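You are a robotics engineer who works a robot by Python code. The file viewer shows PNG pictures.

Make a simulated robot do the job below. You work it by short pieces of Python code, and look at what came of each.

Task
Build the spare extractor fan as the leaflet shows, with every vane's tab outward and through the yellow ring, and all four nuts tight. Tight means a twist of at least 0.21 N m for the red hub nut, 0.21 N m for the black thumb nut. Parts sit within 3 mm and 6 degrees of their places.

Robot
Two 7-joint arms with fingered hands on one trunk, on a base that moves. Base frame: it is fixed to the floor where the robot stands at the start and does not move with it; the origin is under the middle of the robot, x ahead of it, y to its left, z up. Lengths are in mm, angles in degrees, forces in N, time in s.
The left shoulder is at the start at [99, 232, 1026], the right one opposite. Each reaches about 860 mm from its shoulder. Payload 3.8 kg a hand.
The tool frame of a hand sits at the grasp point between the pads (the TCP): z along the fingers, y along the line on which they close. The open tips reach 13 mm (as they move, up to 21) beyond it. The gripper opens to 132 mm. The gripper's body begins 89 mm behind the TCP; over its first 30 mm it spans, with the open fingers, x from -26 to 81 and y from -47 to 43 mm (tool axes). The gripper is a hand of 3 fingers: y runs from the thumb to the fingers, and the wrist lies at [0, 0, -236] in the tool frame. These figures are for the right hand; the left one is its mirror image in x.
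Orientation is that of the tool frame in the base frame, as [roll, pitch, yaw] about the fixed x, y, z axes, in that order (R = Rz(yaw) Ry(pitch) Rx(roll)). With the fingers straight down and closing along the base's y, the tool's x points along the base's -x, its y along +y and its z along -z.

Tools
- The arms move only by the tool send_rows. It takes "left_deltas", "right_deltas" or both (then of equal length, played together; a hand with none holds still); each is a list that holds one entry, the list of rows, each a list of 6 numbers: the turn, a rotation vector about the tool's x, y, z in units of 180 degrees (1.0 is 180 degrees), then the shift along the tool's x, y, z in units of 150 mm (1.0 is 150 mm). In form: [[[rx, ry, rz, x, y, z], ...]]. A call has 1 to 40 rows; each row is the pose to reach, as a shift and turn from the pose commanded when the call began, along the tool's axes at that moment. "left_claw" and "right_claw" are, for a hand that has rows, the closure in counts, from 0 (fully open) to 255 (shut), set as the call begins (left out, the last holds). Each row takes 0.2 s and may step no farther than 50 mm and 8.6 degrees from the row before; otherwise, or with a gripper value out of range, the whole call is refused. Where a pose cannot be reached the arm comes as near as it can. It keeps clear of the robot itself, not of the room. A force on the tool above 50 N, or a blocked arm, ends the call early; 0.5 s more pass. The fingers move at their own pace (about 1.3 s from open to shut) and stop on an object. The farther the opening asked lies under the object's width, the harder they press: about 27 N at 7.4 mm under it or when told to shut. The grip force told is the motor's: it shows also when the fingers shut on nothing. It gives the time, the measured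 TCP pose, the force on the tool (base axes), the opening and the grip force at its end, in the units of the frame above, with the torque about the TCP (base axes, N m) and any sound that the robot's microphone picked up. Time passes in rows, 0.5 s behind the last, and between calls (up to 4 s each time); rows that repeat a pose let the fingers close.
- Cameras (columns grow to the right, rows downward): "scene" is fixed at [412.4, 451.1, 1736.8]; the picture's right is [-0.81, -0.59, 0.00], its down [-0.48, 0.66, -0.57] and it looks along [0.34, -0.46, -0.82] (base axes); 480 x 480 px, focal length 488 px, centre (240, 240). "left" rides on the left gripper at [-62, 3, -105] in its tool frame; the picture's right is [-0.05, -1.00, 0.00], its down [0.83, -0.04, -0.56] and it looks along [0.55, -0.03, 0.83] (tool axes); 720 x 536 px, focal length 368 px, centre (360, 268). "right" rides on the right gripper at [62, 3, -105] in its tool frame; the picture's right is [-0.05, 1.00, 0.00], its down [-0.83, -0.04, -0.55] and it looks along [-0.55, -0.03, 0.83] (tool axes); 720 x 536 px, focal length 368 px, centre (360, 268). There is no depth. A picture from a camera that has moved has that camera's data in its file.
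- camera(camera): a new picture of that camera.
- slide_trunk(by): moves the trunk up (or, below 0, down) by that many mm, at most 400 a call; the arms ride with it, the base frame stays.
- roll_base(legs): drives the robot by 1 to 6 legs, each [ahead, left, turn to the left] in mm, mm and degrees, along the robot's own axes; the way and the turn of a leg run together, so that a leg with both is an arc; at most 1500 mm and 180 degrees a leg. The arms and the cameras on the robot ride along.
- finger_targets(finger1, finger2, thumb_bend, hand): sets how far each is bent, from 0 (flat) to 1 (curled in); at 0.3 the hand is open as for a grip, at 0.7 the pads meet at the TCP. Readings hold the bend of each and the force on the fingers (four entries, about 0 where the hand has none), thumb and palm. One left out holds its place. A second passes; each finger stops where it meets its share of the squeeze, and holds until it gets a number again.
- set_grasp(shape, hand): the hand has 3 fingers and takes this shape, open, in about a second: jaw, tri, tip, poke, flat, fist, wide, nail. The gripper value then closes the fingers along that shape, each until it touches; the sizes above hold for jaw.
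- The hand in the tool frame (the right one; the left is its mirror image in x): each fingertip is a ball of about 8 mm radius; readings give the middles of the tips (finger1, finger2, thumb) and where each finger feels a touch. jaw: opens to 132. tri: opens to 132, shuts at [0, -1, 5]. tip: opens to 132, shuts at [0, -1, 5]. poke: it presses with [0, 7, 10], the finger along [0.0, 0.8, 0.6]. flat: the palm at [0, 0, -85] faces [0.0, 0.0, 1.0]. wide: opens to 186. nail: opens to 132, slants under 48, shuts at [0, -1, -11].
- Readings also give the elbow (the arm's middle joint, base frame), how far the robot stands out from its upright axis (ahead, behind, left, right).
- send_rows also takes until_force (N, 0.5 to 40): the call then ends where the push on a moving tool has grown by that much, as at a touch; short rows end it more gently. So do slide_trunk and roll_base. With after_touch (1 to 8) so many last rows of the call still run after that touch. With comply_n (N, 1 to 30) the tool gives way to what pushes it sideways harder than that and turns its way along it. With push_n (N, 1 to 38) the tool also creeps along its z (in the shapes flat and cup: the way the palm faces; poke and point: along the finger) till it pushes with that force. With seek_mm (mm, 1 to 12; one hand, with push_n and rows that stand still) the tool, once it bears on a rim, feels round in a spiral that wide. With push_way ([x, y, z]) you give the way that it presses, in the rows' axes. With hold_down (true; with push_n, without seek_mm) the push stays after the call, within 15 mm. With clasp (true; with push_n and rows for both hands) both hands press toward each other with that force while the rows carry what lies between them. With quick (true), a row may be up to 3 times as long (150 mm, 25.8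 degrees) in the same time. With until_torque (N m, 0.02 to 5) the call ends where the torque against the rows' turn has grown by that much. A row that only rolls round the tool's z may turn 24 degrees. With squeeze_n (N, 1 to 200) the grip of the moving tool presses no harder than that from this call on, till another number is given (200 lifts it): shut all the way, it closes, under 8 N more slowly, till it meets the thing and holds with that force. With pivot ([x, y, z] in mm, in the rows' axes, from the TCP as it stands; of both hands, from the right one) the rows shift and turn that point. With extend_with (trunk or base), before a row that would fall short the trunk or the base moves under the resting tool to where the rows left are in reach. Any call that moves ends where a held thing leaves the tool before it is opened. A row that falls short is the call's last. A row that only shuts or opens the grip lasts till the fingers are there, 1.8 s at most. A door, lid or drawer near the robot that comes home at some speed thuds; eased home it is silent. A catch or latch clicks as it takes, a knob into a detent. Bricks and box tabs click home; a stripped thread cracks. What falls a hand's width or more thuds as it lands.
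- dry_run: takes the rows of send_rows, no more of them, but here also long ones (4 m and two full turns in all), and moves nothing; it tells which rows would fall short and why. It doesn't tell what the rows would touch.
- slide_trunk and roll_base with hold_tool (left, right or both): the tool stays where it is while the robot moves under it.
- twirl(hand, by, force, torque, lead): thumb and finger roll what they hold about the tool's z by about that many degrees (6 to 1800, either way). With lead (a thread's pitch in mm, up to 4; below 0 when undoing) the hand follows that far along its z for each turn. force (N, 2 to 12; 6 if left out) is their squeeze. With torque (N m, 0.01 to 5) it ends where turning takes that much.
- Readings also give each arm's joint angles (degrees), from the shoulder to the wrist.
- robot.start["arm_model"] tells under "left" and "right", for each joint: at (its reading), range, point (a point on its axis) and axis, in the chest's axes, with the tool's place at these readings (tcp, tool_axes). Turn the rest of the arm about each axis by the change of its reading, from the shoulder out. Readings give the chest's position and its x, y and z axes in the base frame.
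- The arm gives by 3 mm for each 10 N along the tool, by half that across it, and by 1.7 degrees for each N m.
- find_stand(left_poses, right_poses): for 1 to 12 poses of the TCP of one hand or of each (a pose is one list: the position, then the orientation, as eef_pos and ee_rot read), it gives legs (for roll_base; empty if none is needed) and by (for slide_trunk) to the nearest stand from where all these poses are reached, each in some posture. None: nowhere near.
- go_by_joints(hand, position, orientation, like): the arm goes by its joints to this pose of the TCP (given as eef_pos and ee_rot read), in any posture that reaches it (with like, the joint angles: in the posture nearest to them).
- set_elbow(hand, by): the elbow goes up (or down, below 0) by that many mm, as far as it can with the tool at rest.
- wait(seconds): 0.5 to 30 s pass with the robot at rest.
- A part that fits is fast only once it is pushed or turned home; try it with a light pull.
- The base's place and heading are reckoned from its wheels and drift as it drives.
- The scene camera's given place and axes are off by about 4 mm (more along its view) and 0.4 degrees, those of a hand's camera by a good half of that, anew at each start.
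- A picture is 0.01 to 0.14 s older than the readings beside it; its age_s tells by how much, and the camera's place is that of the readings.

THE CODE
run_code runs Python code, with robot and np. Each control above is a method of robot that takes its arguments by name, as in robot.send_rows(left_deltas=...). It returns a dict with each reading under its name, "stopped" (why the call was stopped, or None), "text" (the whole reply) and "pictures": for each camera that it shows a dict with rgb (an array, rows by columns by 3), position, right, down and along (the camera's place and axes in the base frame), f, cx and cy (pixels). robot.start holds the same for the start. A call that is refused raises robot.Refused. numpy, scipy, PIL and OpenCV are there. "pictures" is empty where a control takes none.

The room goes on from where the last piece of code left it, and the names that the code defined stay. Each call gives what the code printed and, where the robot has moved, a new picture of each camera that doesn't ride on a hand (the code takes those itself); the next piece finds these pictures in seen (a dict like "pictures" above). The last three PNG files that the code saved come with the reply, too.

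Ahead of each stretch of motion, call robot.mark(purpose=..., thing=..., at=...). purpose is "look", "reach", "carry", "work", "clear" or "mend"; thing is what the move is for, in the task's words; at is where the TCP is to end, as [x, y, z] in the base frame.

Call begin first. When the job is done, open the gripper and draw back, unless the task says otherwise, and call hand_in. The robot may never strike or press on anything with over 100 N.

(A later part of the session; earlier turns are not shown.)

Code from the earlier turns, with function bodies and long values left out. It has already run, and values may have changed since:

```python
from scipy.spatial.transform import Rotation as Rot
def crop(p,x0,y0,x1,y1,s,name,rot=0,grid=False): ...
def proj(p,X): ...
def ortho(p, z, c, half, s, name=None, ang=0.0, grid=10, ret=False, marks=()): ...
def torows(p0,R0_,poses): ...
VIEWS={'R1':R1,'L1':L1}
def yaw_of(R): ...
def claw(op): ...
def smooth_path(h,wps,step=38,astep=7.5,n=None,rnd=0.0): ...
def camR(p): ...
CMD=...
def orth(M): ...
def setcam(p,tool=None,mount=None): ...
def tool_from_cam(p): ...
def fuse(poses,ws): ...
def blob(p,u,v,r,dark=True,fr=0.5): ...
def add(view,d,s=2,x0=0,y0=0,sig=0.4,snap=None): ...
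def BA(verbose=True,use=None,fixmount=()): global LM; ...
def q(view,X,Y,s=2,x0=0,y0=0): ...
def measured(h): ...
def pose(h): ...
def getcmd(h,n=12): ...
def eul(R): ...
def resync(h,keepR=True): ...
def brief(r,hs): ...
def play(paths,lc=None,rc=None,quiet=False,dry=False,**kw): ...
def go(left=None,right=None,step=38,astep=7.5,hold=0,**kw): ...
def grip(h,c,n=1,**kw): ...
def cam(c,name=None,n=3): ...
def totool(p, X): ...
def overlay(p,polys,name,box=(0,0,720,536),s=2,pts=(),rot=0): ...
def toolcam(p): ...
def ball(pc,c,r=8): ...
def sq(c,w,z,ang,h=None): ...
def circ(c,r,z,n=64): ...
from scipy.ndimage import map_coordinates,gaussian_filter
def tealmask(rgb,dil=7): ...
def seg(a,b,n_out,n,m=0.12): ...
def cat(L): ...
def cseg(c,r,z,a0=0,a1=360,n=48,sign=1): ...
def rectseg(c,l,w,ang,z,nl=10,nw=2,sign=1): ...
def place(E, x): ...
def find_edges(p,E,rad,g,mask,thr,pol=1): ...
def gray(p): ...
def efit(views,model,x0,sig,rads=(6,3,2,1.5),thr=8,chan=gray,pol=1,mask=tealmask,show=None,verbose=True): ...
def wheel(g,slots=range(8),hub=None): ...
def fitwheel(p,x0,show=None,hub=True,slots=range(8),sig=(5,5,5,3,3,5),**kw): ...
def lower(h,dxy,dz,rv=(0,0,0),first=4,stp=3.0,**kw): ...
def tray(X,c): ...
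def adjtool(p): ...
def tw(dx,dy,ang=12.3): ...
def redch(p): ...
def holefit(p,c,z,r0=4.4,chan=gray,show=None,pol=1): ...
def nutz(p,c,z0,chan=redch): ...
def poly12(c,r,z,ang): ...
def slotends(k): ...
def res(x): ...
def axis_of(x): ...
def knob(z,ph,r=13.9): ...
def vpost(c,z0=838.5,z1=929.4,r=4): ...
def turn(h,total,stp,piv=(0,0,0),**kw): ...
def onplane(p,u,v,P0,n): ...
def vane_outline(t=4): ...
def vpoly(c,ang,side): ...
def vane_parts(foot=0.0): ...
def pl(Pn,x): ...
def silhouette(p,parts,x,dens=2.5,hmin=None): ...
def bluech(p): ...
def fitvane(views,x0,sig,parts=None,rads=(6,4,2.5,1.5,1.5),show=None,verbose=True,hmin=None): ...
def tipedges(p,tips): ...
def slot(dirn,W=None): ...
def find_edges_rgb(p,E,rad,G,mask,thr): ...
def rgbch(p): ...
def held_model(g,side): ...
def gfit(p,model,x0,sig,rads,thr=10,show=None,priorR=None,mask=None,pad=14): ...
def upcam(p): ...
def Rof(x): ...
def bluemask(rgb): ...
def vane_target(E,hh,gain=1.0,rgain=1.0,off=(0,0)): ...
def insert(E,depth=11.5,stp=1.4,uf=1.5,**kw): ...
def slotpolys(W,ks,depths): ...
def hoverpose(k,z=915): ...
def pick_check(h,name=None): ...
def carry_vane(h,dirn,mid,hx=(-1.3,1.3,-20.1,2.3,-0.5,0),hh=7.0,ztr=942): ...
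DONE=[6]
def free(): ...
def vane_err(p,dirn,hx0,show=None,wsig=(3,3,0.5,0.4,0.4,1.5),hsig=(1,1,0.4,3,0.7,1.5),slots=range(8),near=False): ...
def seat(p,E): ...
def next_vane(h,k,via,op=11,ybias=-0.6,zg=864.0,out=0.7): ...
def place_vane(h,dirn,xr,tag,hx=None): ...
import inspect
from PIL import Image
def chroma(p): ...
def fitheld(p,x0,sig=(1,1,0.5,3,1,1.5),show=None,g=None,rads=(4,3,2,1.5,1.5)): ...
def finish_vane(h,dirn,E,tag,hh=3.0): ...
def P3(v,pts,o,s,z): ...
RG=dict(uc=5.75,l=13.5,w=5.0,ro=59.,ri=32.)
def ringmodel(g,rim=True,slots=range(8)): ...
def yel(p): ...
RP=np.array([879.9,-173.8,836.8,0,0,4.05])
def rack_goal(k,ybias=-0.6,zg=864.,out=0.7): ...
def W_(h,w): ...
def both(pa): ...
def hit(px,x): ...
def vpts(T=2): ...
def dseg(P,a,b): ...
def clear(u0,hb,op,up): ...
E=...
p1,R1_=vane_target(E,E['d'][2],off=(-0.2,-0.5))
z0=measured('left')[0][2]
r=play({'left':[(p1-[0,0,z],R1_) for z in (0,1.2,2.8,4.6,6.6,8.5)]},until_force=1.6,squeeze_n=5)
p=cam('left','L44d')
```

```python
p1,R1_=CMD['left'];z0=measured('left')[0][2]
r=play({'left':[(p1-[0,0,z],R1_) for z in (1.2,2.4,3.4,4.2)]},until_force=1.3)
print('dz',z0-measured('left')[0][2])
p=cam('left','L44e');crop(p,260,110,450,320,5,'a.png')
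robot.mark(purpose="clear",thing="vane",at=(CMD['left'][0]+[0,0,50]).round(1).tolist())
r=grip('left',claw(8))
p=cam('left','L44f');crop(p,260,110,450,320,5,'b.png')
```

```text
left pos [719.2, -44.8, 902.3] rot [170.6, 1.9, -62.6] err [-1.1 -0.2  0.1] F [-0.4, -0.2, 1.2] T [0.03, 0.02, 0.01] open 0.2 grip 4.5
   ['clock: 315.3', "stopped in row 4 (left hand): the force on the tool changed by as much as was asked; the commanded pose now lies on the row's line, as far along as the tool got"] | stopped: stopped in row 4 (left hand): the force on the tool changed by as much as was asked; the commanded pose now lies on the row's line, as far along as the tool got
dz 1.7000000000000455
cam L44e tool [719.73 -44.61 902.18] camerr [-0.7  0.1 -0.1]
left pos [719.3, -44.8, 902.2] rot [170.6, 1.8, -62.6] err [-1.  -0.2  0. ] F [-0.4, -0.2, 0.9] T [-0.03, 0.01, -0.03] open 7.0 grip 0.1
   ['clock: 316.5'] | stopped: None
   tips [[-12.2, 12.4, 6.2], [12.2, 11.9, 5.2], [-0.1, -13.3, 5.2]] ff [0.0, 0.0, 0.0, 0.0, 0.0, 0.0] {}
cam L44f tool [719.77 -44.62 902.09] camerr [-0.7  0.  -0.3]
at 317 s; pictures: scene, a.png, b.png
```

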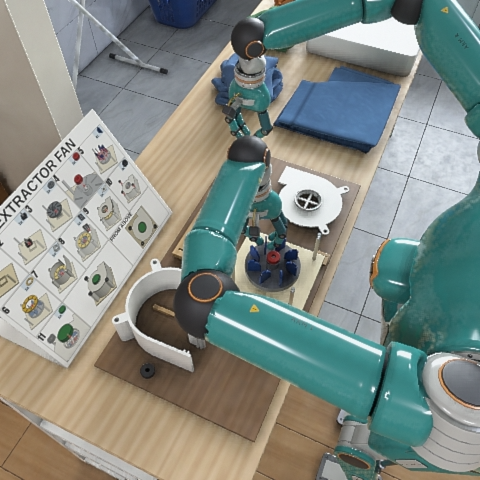

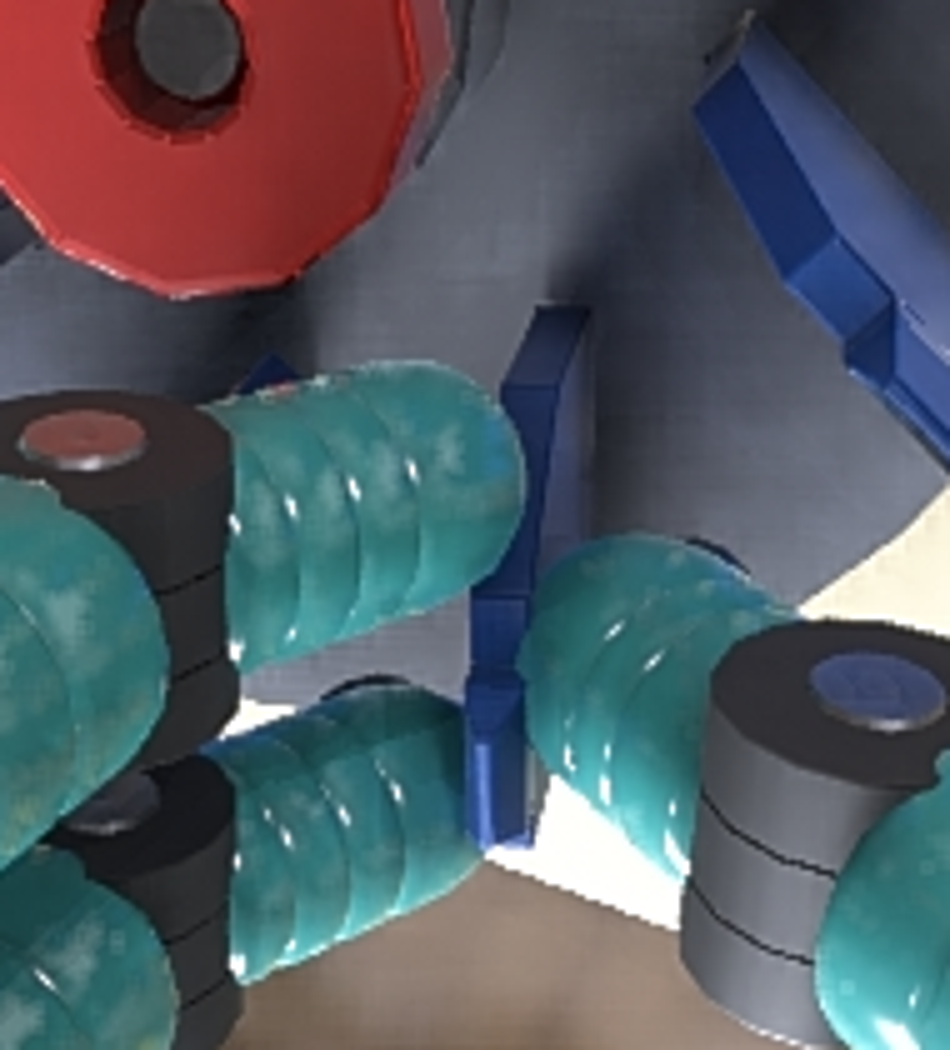

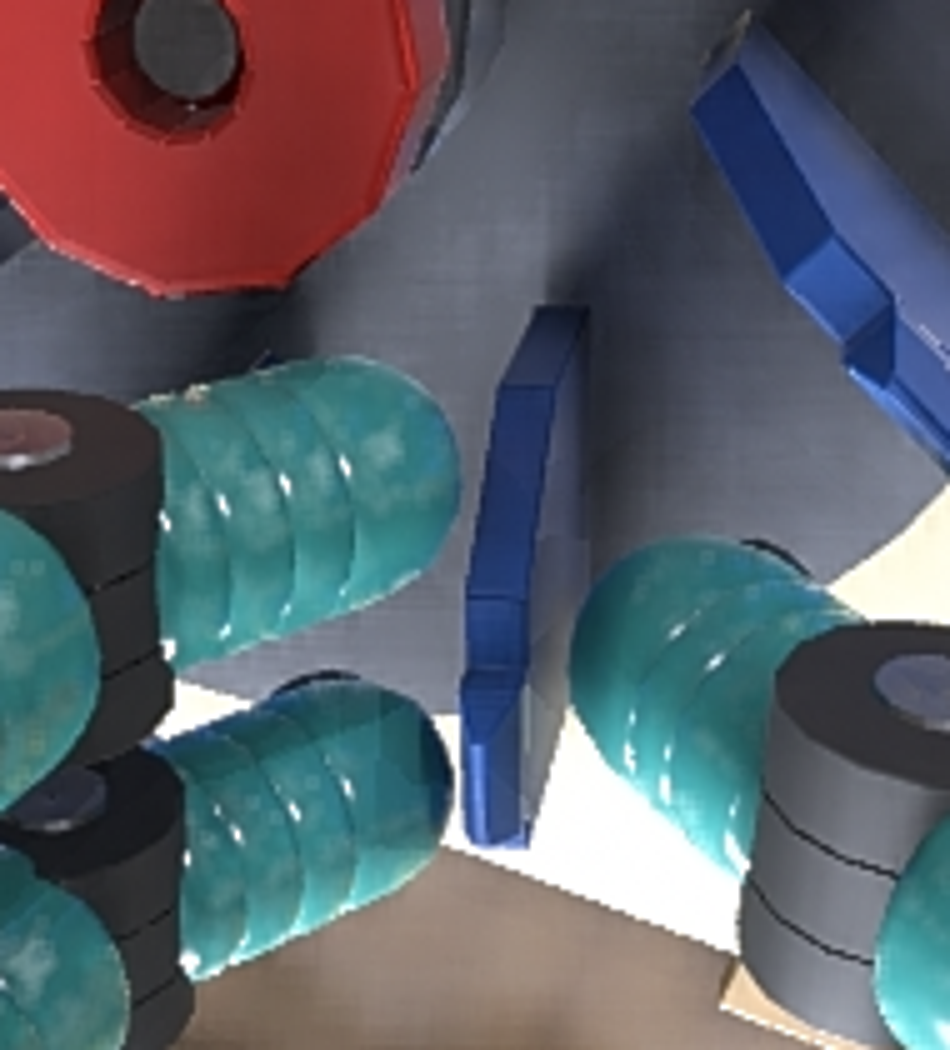

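```python
DONE.append(7)
c=np.array([790,190,908.])
for k,p in VIEWS.items():
    uv=proj(p,c[None])[0];d=(c-p['position'])@p['along']
    if d>0 and 30<uv[0]<p['rgb'].shape[1]-30 and 20<uv[1]<p['rgb'].shape[0]-20: print(k,uv.round(),round(d),(p['position']).round())
Image.fromarray(VIEWS['L32']['rgb']).resize((1440,1072),Image.BICUBIC).save('a.png')
Image.fromarray(VIEWS['L1']['rgb']).resize((1440,1072),Image.BICUBIC).save('b.png')
Image.fromarray(VIEWS['L2']['rgb']).resize((1440,1072),Image.BICUBIC).save('c.png')
```

```text
R1 [621. 257.] 424 [ 606. -137. 1267.]
L2 [296. 337.] 235 [ 786.  362. 1079.]
R2 [639. 389.] 475 [ 651. -325. 1215.]
S [166. 302.] 937 [ 413.  455. 1744.]
R3 [640. 389.] 474 [ 652. -326. 1215.]
L32 [487. 295.] 234 [ 674.  309. 1092.]
L33 [487. 295.] 234 [ 675.  309. 1092.]
L34 [487. 295.] 234 [ 674.  310. 1092.]
L35 [487. 295.] 234 [ 674.  309. 1092.]
at 317 s; pictures: a.png, b.png, c.png
```

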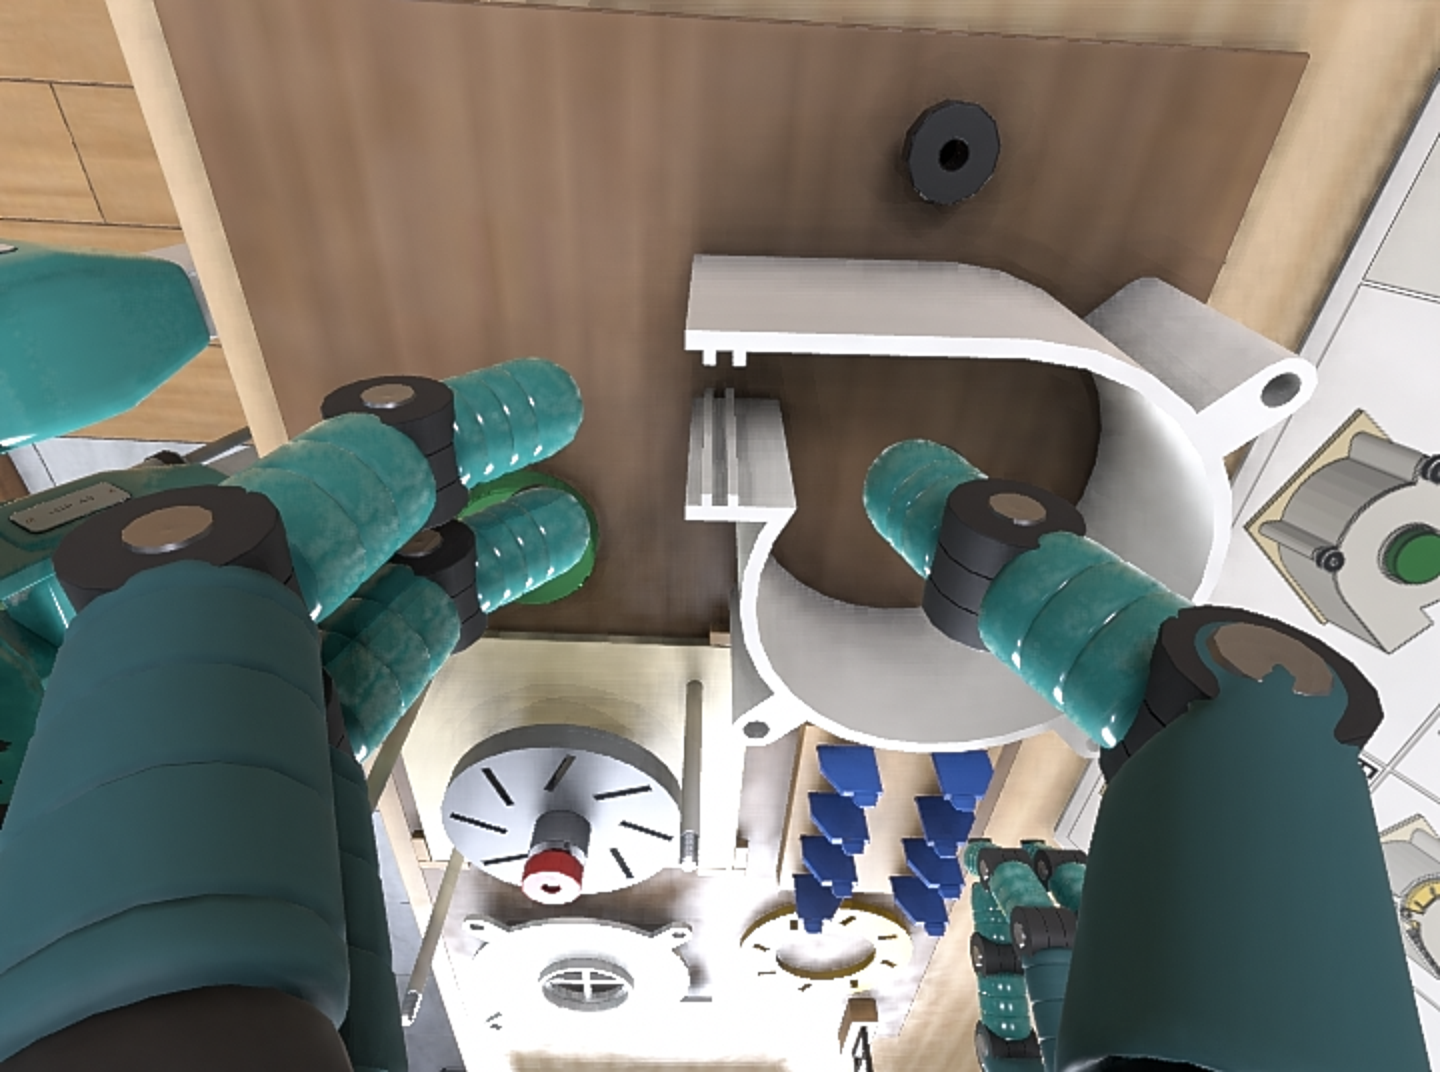

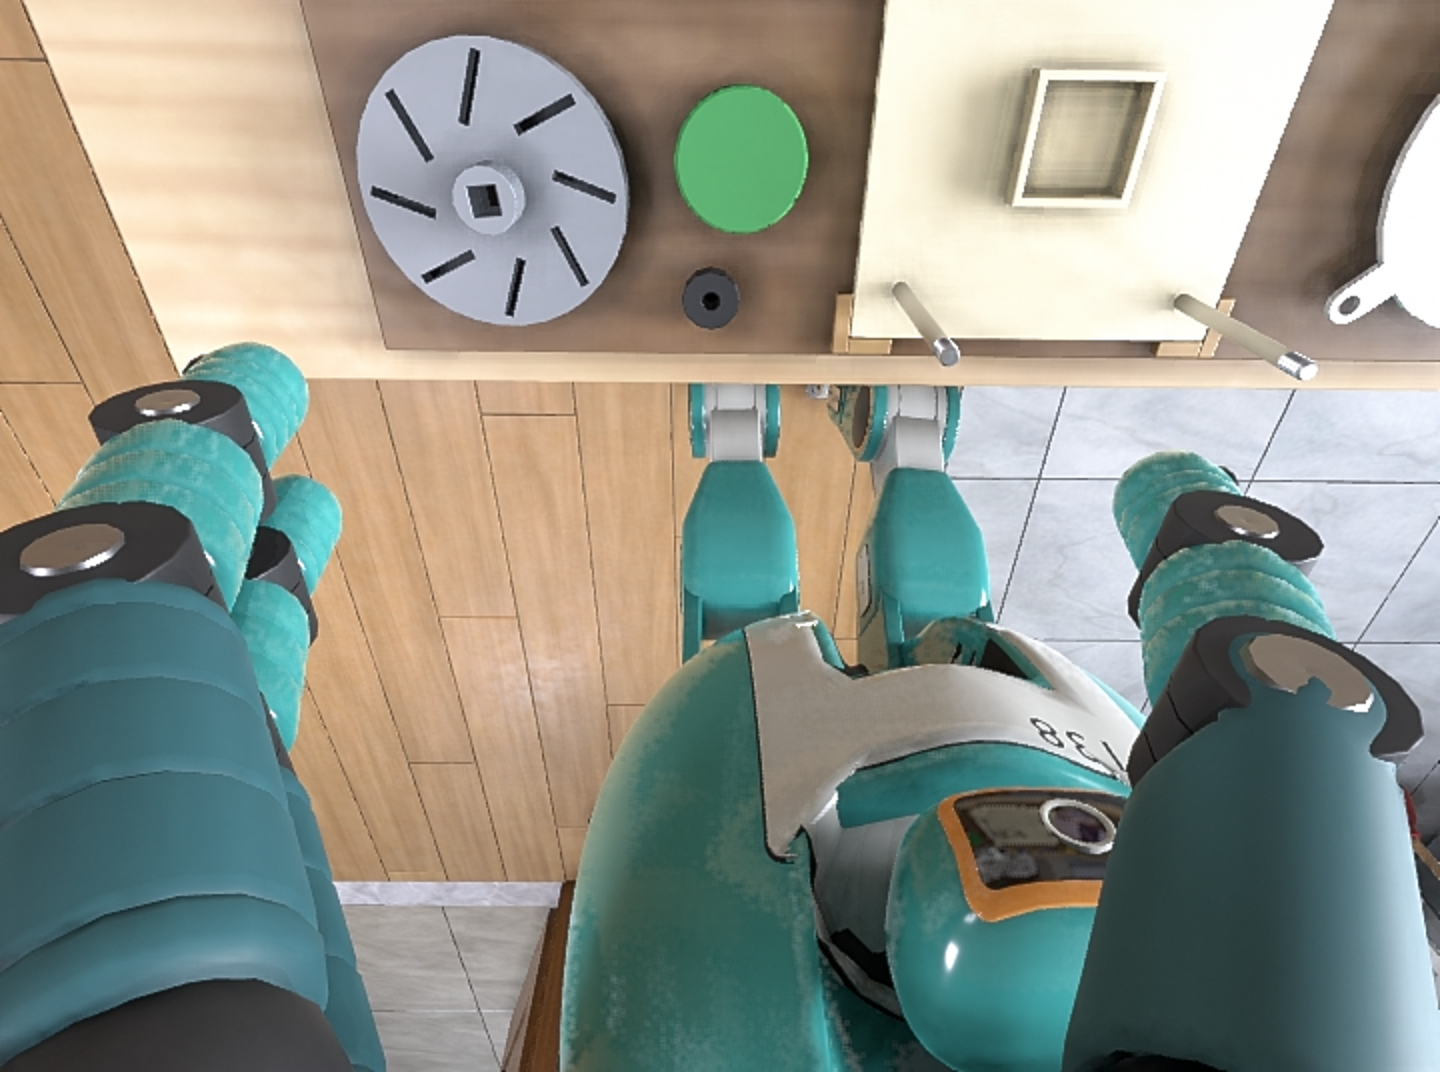

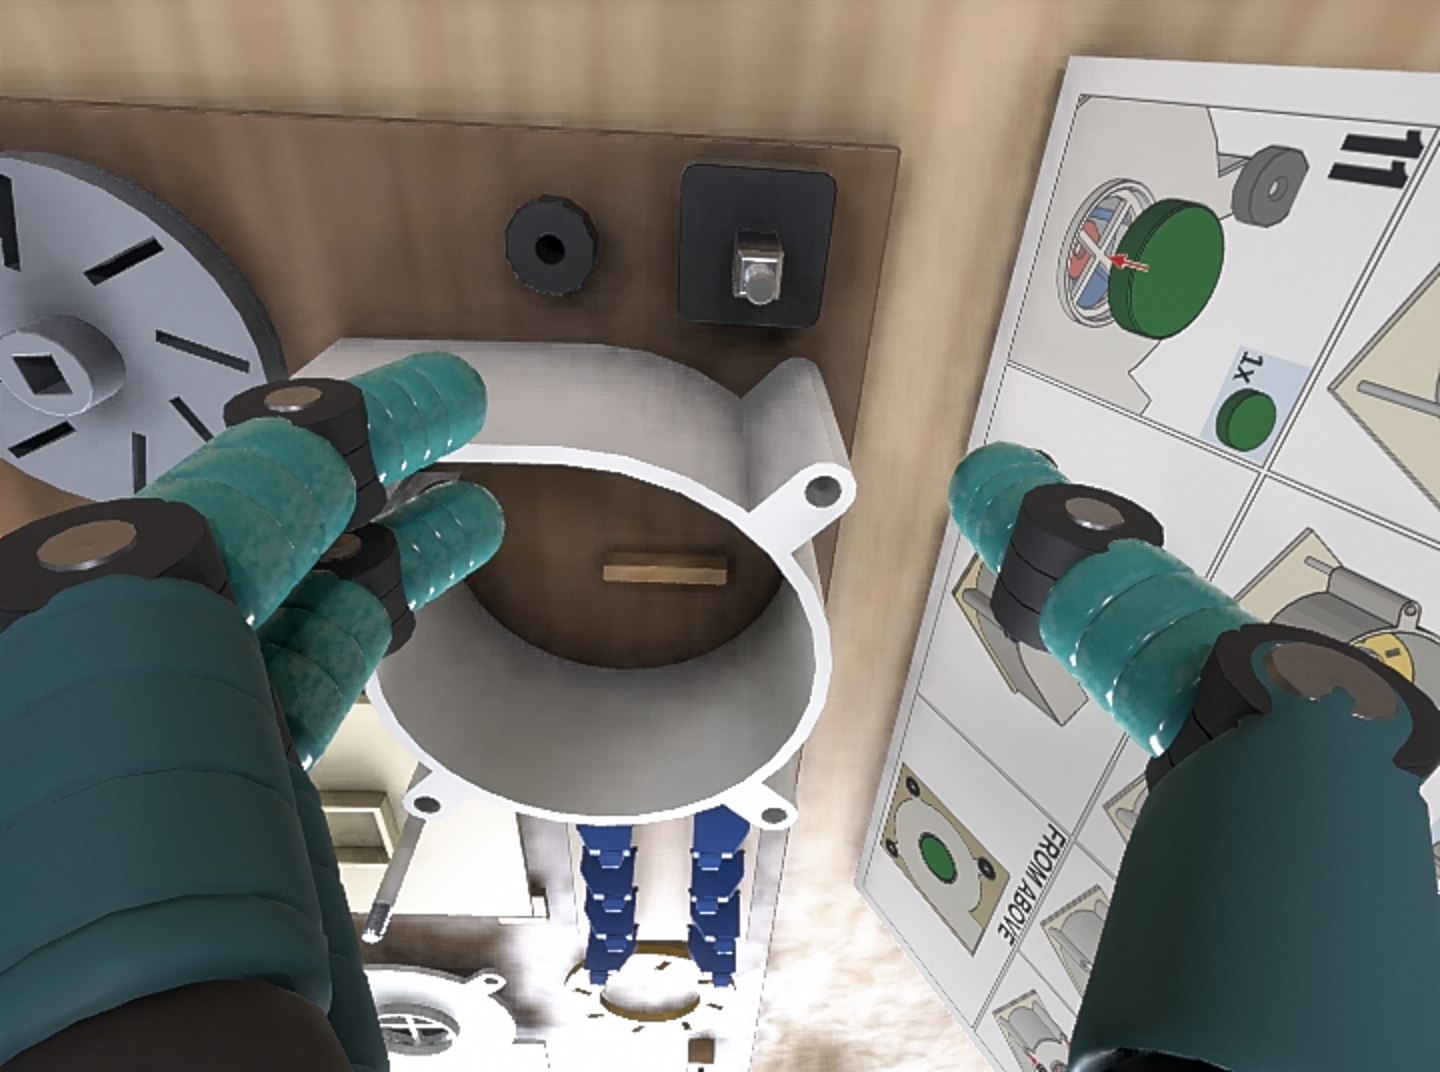

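```python
ortho(VIEWS['L32'],908.5,(790,185),115,4.5,'a.png',ang=11.6)
ortho(VIEWS['L2'],908.5,(790,185),115,4.5,'b.png',ang=11.6)
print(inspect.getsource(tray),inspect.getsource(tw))
P_={k:np.array(LM[k]) for k in ('p1','p2','p3','h1','h2','h3','covA','covB','covC','cross')}
for a,b in (('p1','p2'),('p2','p3'),('p1','p3'),('h3','h2'),('h2','h1'),('h3','h1'),('covA','covB'),('covB','covC'),('covA','covC')):
    d=P_[b]-P_[a];print(a,b,np.linalg.norm(d[:2]).round(2),np.degrees(np.arctan2(d[1],d[0])).round(2))
```

```text
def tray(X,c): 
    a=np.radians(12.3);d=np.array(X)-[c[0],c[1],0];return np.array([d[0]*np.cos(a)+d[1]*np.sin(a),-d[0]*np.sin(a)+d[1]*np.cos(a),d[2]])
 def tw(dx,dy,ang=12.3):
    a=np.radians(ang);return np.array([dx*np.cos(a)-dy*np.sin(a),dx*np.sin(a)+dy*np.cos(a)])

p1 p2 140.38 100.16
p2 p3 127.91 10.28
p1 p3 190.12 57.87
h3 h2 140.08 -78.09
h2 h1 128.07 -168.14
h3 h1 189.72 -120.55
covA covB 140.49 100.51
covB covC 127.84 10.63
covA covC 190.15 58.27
at 317 s; pictures: a.png, b.png
```

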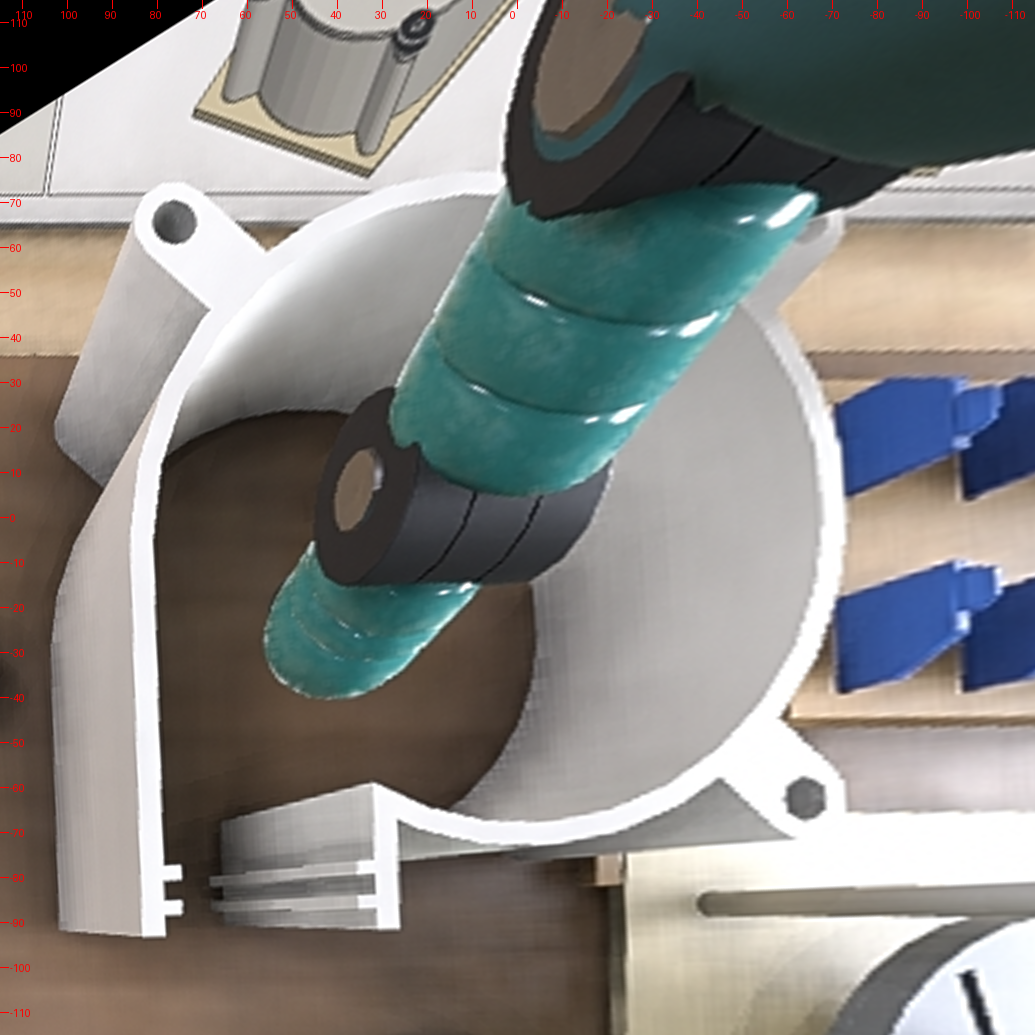

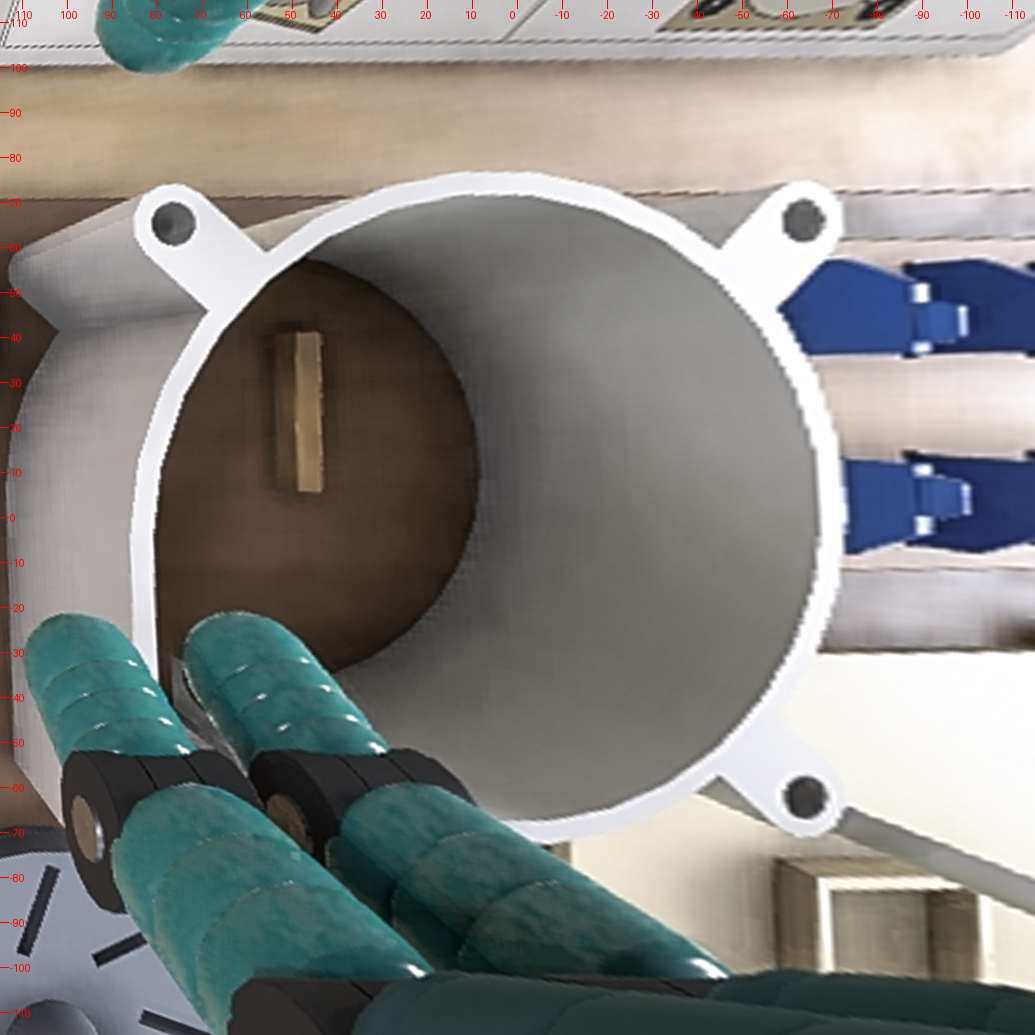

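```python
p,Rr=CMD['left']
pl_=smooth_path('left',W_('left',[(p+[0,0,14],Rr),(p+[0,0,45],-63),((725,60,985),-68),((730,200,1000),-72)]))
pr=smooth_path('right',W_('right',[((880,-180,930),94.2),((879.6,-174.2,868),94.2)]),step=22)
paths=both({'left':pl_,'right':[CMD['right']]*2+pr})
print([round(float(np.linalg.norm(a[0]-b[0]))) for a,b in zip(paths['left'],paths['right'])])
play(paths,dry=True)
robot.mark(purpose="reach",thing="yellow ring",at=[879.6,-174.2,845])
r=play(paths,rc=0)
print(r['right_fingertips'])
p=cam('right','R26');Image.fromarray(p['rgb']).resize((1080,804),Image.BICUBIC).save('b.png')
def fitring(p,x0,sig=(3,3,1,.3,.3,3),show=None,slots=range(8),rads=(6,4,3,2,1.5)):
    Em=ringmodel(RG,rim=False,slots=slots)
    return efit(p,lambda x,i:place(Em,x),x0,sig,rads=rads,chan=yel,thr=25,show=show)
xg=fitring(p,RP,show='a.png')
print('ring in tool',totool(p,xg[:3]))
p=cam('left','L45');crop(p,260,330,460,530,5,'c.png',rot=180)
```

```text
[236, 231, 241, 259, 281, 307, 339, 372, 407, 424]
10 every row is in reach
left pos [729.0, 199.8, 1001.1] rot [179.9, -0.1, -72.0] err [-1.  -0.2  1.1] F [0.4, 0.5, 0.0] T [-0.03, 0.02, 0.0] open 7.6 grip 0.1
right pos [879.1, -174.4, 867.4] rot [-179.8, 0.1, 93.8] err [-0.5 -0.2 -0.6] F [-0.6, -0.5, 0.0] T [-0.03, -0.04, 0.02] open 131.7 grip 0.1
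   ['clock: 318.9'] | stopped: None
[[11.6, 73.6, 5.0], [-12.3, 73.6, 4.6], [0.5, -74.6, 4.2]]
cam R26 tool [ 879.33 -173.61  867.59] camerr [-0.4  1.7 -0.7]
fit [ 879.92 -174.77  836.82    0.06   -0.15    4.19] 
  +- [0.03 0.05 0.12 0.12 0.13 0.04] n 112 / 112 mad 0.07
ring in tool [-1.16  0.58 30.77]
cam L45 tool [ 729.57  199.48 1000.34] camerr [-0.5 -1.3  0.1]
at 319 s; pictures: scene, b.png, a.png, c.png
```

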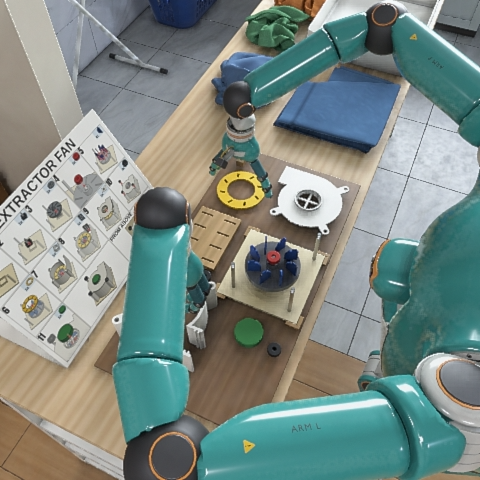

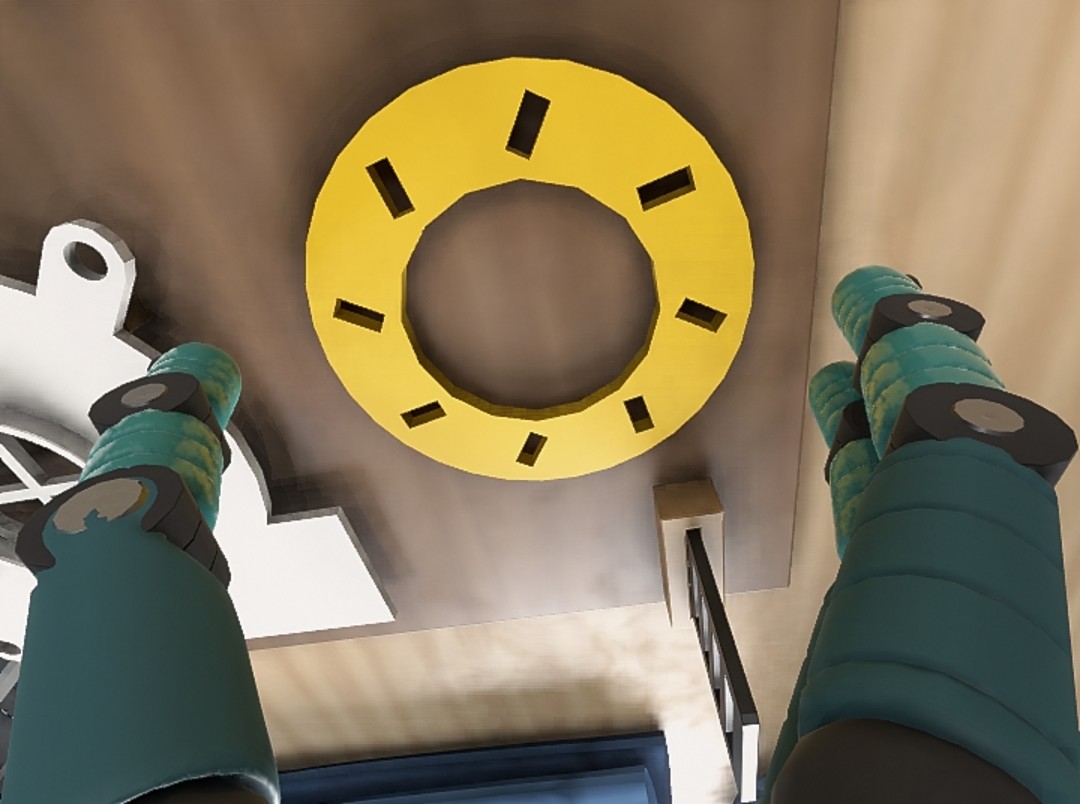

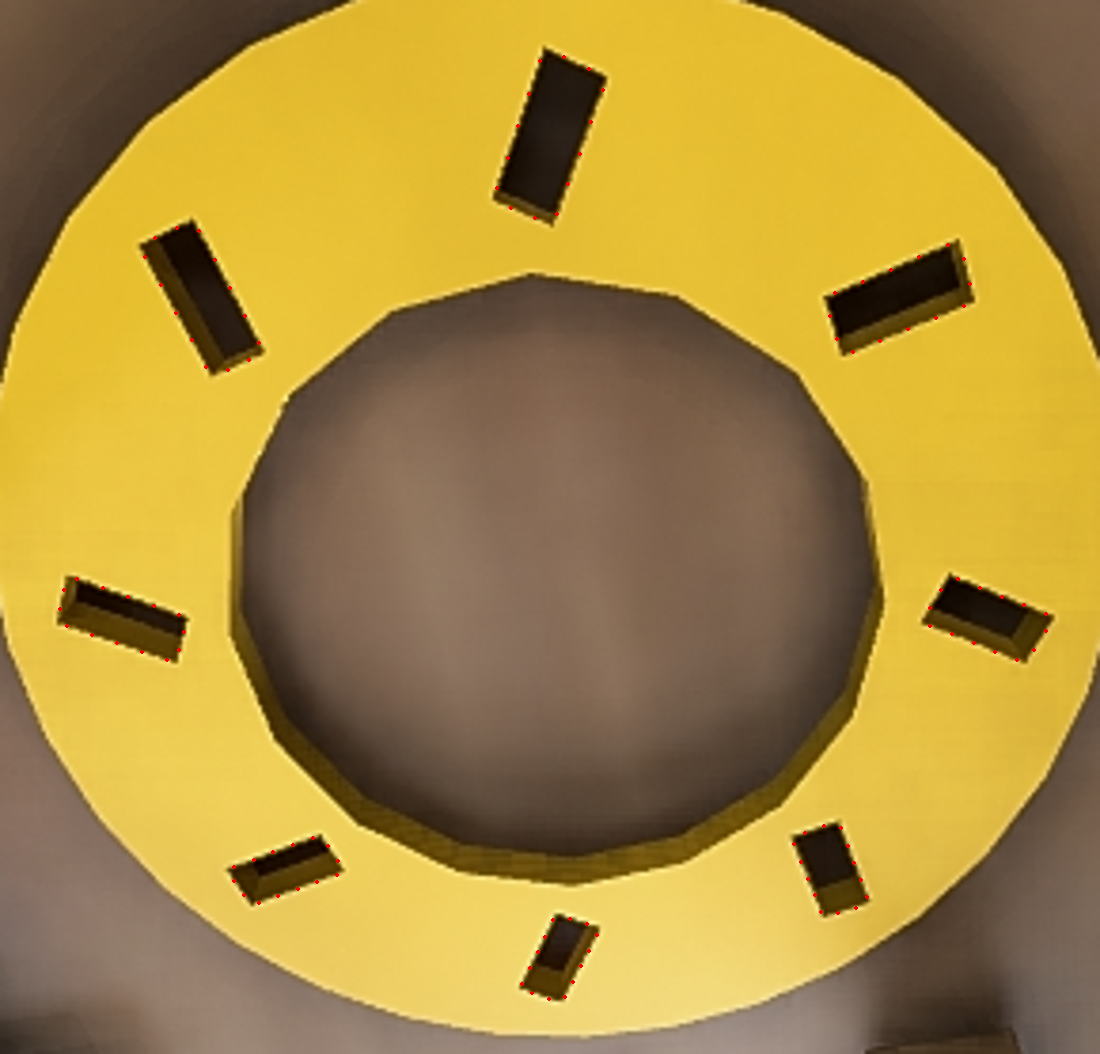

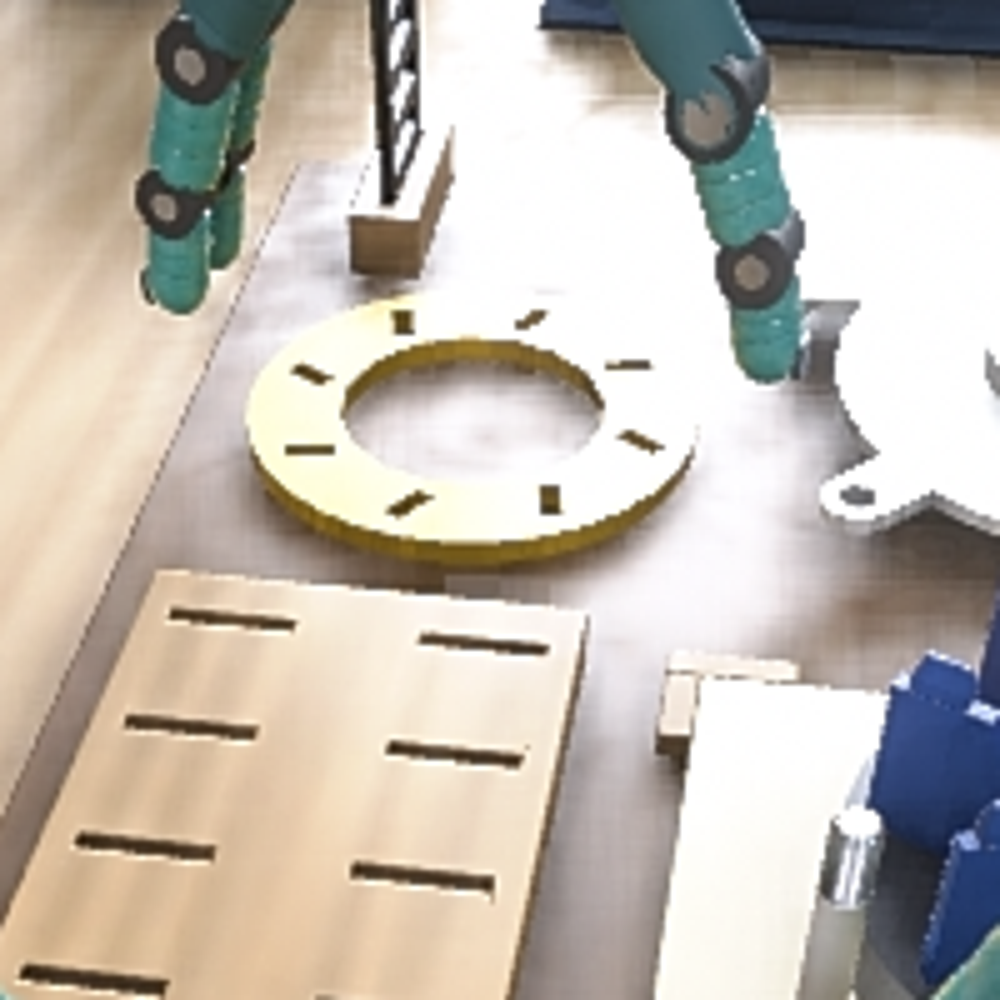

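```python
p=VIEWS['R26']
# thickness from the far inner wall
a=np.radians(94.19+180-11.25);X0=np.r_[xg[:2]+31.4*np.array([np.cos(a),np.sin(a)]),xg[2]]
zs=np.arange(-3,10,0.25);uv=proj(p,np.array([X0-[0,0,z] for z in zs]))
v=map_coordinates(p['rgb'][...,2].astype(float),[uv[:,1]-.5,uv[:,0]-.5],order=1);g_=map_coordinates(p['rgb'][...,1].astype(float),[uv[:,1]-.5,uv[:,0]-.5],order=1)
print([(float(z),int(b),int(c)) for z,b,c in zip(zs,v,g_)][::2])
crop(VIEWS['L45'],120,300,460,536,3,'c.png',rot=180)
p0,R0=CMD['right'];d=R0@np.array([-1.0,0.5,0]);Rt=R0@Rot.from_euler('x',-0.3,degrees=True).as_matrix()
print('thumb z - finger z',(Rt@np.array([0,-74.6,4.1]))[2]-(Rt@np.array([0,73.6,4.9]))[2])
r=play({'right':[(p0+d-[0,0,z],Rt) for z in (5,10,15,18.5,21,23,24.5,26)]},until_force=2.5)
print(r['right_fingertips'],r['right_finger forces'],r.get('right_touch'))
p=cam('right','R27');Image.fromarray(p['rgb']).resize((1080,804),Image.BICUBIC).save('b.png')
xg=fitring(p,xg);print('ring in tool',totool(p,xg[:3]))
```

```text
[(-3.0, 1, 74), (-2.5, 7, 77), (-2.0, 15, 84), (-1.5, 15, 84), (-1.0, 12, 81), (-0.5, 7, 75), (0.0, 12, 79), (0.5, 18, 82), (1.0, 25, 81), (1.5, 20, 66), (2.0, 13, 48), (2.5, 17, 42), (3.0, 22, 40), (3.5, 27, 42), (4.0, 30, 44), (4.5, 32, 46), (5.0, 34, 48), (5.5, 35, 49), (6.0, 36, 51), (6.5, 40, 55), (7.0, 43, 59), (7.5, 44, 59), (8.0, 45, 60), (8.5, 47, 62), (9.0, 48, 63), (9.5, 49, 64)]
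thumb z - finger z 0.024019193981541953
right pos [880.1, -175.6, 841.4] rot [-179.9, 0.0, 93.8] err [ 0.3  0.1 -0. ] F [-0.5, -0.8, 1.2] T [0.03, -0.03, -0.01] open 131.7 grip 0.0
   ['clock: 320.8'] | stopped: None
[[11.6, 73.6, 5.0], [-12.3, 73.6, 4.6], [0.5, -74.6, 4.2]] [0.4, 0.4, 0.1, 0.1, 0.1, 0.0] [[11.8, 73.9, 12.9], [-11.2, 74.4, 13.2], None]
cam R27 tool [ 880.32 -175.01  841.57] camerr [1.1 1.8 0.4]
fit [ 880.42 -174.88  837.01    0.08   -0.22    4.25] 
  +- [0.03 0.04 0.08 0.09 0.09 0.03] n 112 / 112 mad 0.07
ring in tool [0.12 0.1  4.57]
at 321 s; pictures: scene, c.png, b.png
```

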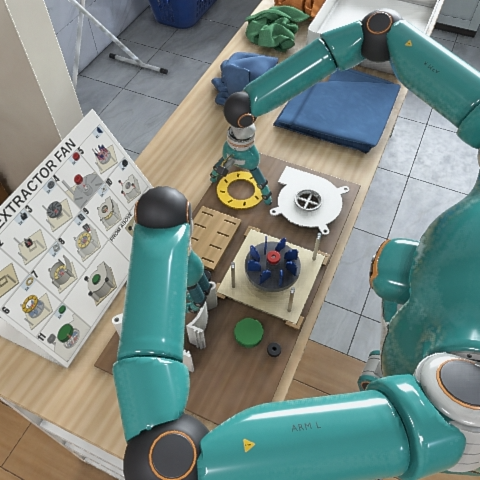

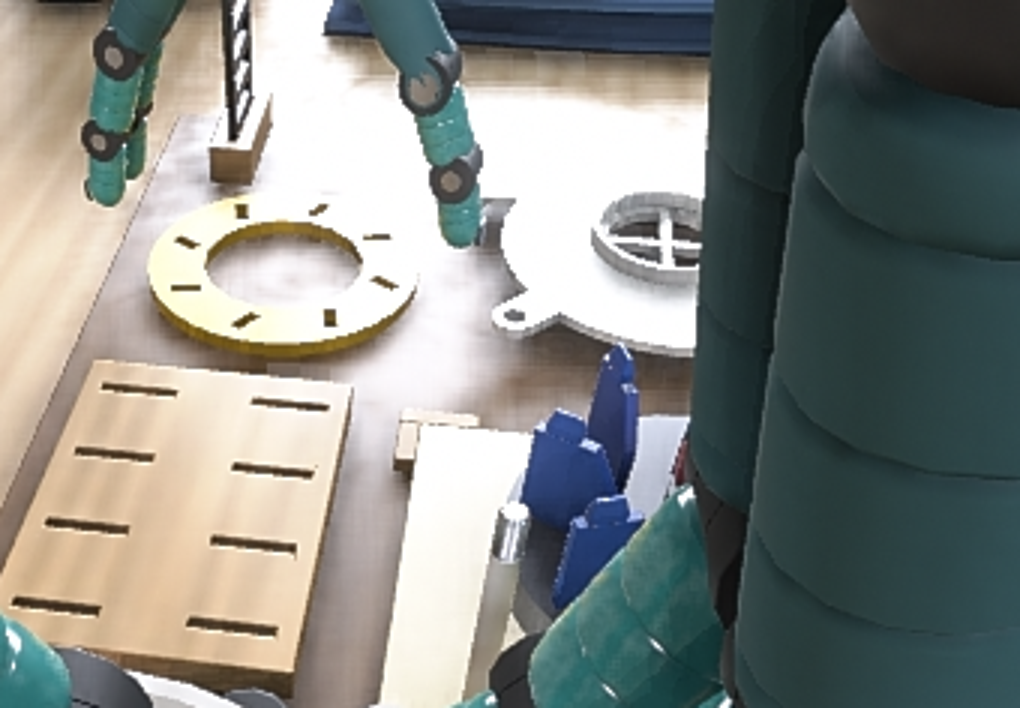

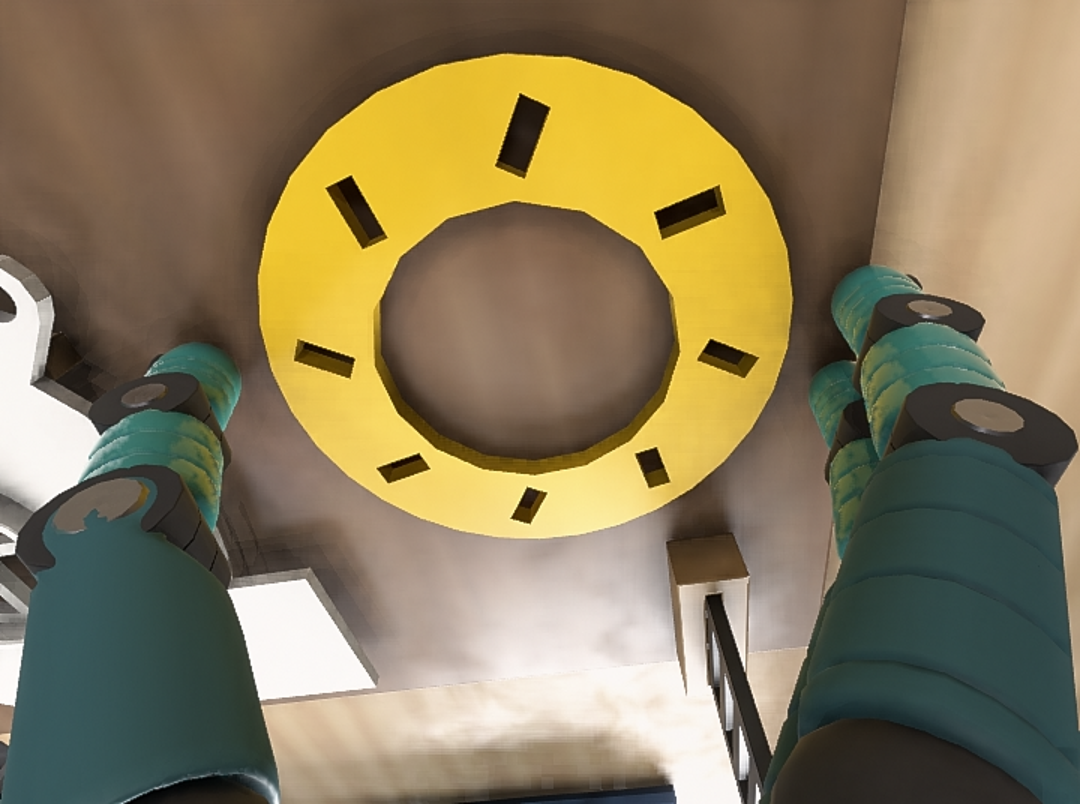

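```python
r=grip('right',255,squeeze_n=10)
robot.mark(purpose="carry",thing="yellow ring",at=[684.5,-21.5,912])
p0,R0=CMD['right']
r=play({'right':[(p0+[0,0,z],R0) for z in (2,6,12)]})
print(r['right_fingertips'],r['right_finger forces'],r.get('right_touch'))
def ring_in_hand(p,x0,show=None): return fitring(upcam(p),x0,sig=(3,3,3,3,3,3),show=show,rads=(5,3,2,1.5))
p=cam('right','R28');Image.fromarray(p['rgb']).resize((1080,804),Image.BICUBIC).save('b.png')
hr=ring_in_hand(p,[0,0,-4.6,0,0,0.3])
p=cam('left','L46');crop(p,300,370,460,500,6,'c.png',rot=180)
```

```text
right pos [880.0, -175.6, 841.5] rot [-179.9, 0.0, 93.8] err [0.2 0.1 0.1] F [0.3, 1.1, 1.0] T [-0.05, -0.1, 0.0] open 118.9 grip 0.2
   ['clock: 321.5'] | stopped: None
   tips [[11.7, 66.2, 5.3], [-11.9, 65.4, 5.2], [0.0, -68.3, 3.9]] ff [0.6, 0.6, 0.0, 0.1, 0.2, 0.0] {'right_touch': [[10.7, 70.6, 13.5], [-12.5, 70.1, 12.8], None]}
right pos [878.6, -175.3, 854.1] rot [-179.8, 0.0, 93.8] err [-1.2  0.4  0.7] F [0.2, -0.1, 0.2] T [0.0, 0.03, 0.0] open 99.2 grip 0.1
   ['clock: 322.6'] | stopped: None
[[11.6, 54.3, 6.3], [-11.9, 53.0, 5.8], [0.0, -54.9, 5.2]] [0.1, 0.0, 0.1, 0.0, 0.0, 0.0] None
cam R28 tool [ 879.35 -175.35  853.37] camerr [-0.4  0.7 -0.6]
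fit [  0.12   5.82 -16.32  -0.23  -0.06   0.06] 
  +- [0.05 0.04 0.13 0.16 0.13 0.05] n 87 / 112 mad 0.05
cam L46 tool [ 728.62  199.36 1000.18] camerr [-2.3 -1.3  0.3]
at 324 s; pictures: scene, b.png, c.png
```

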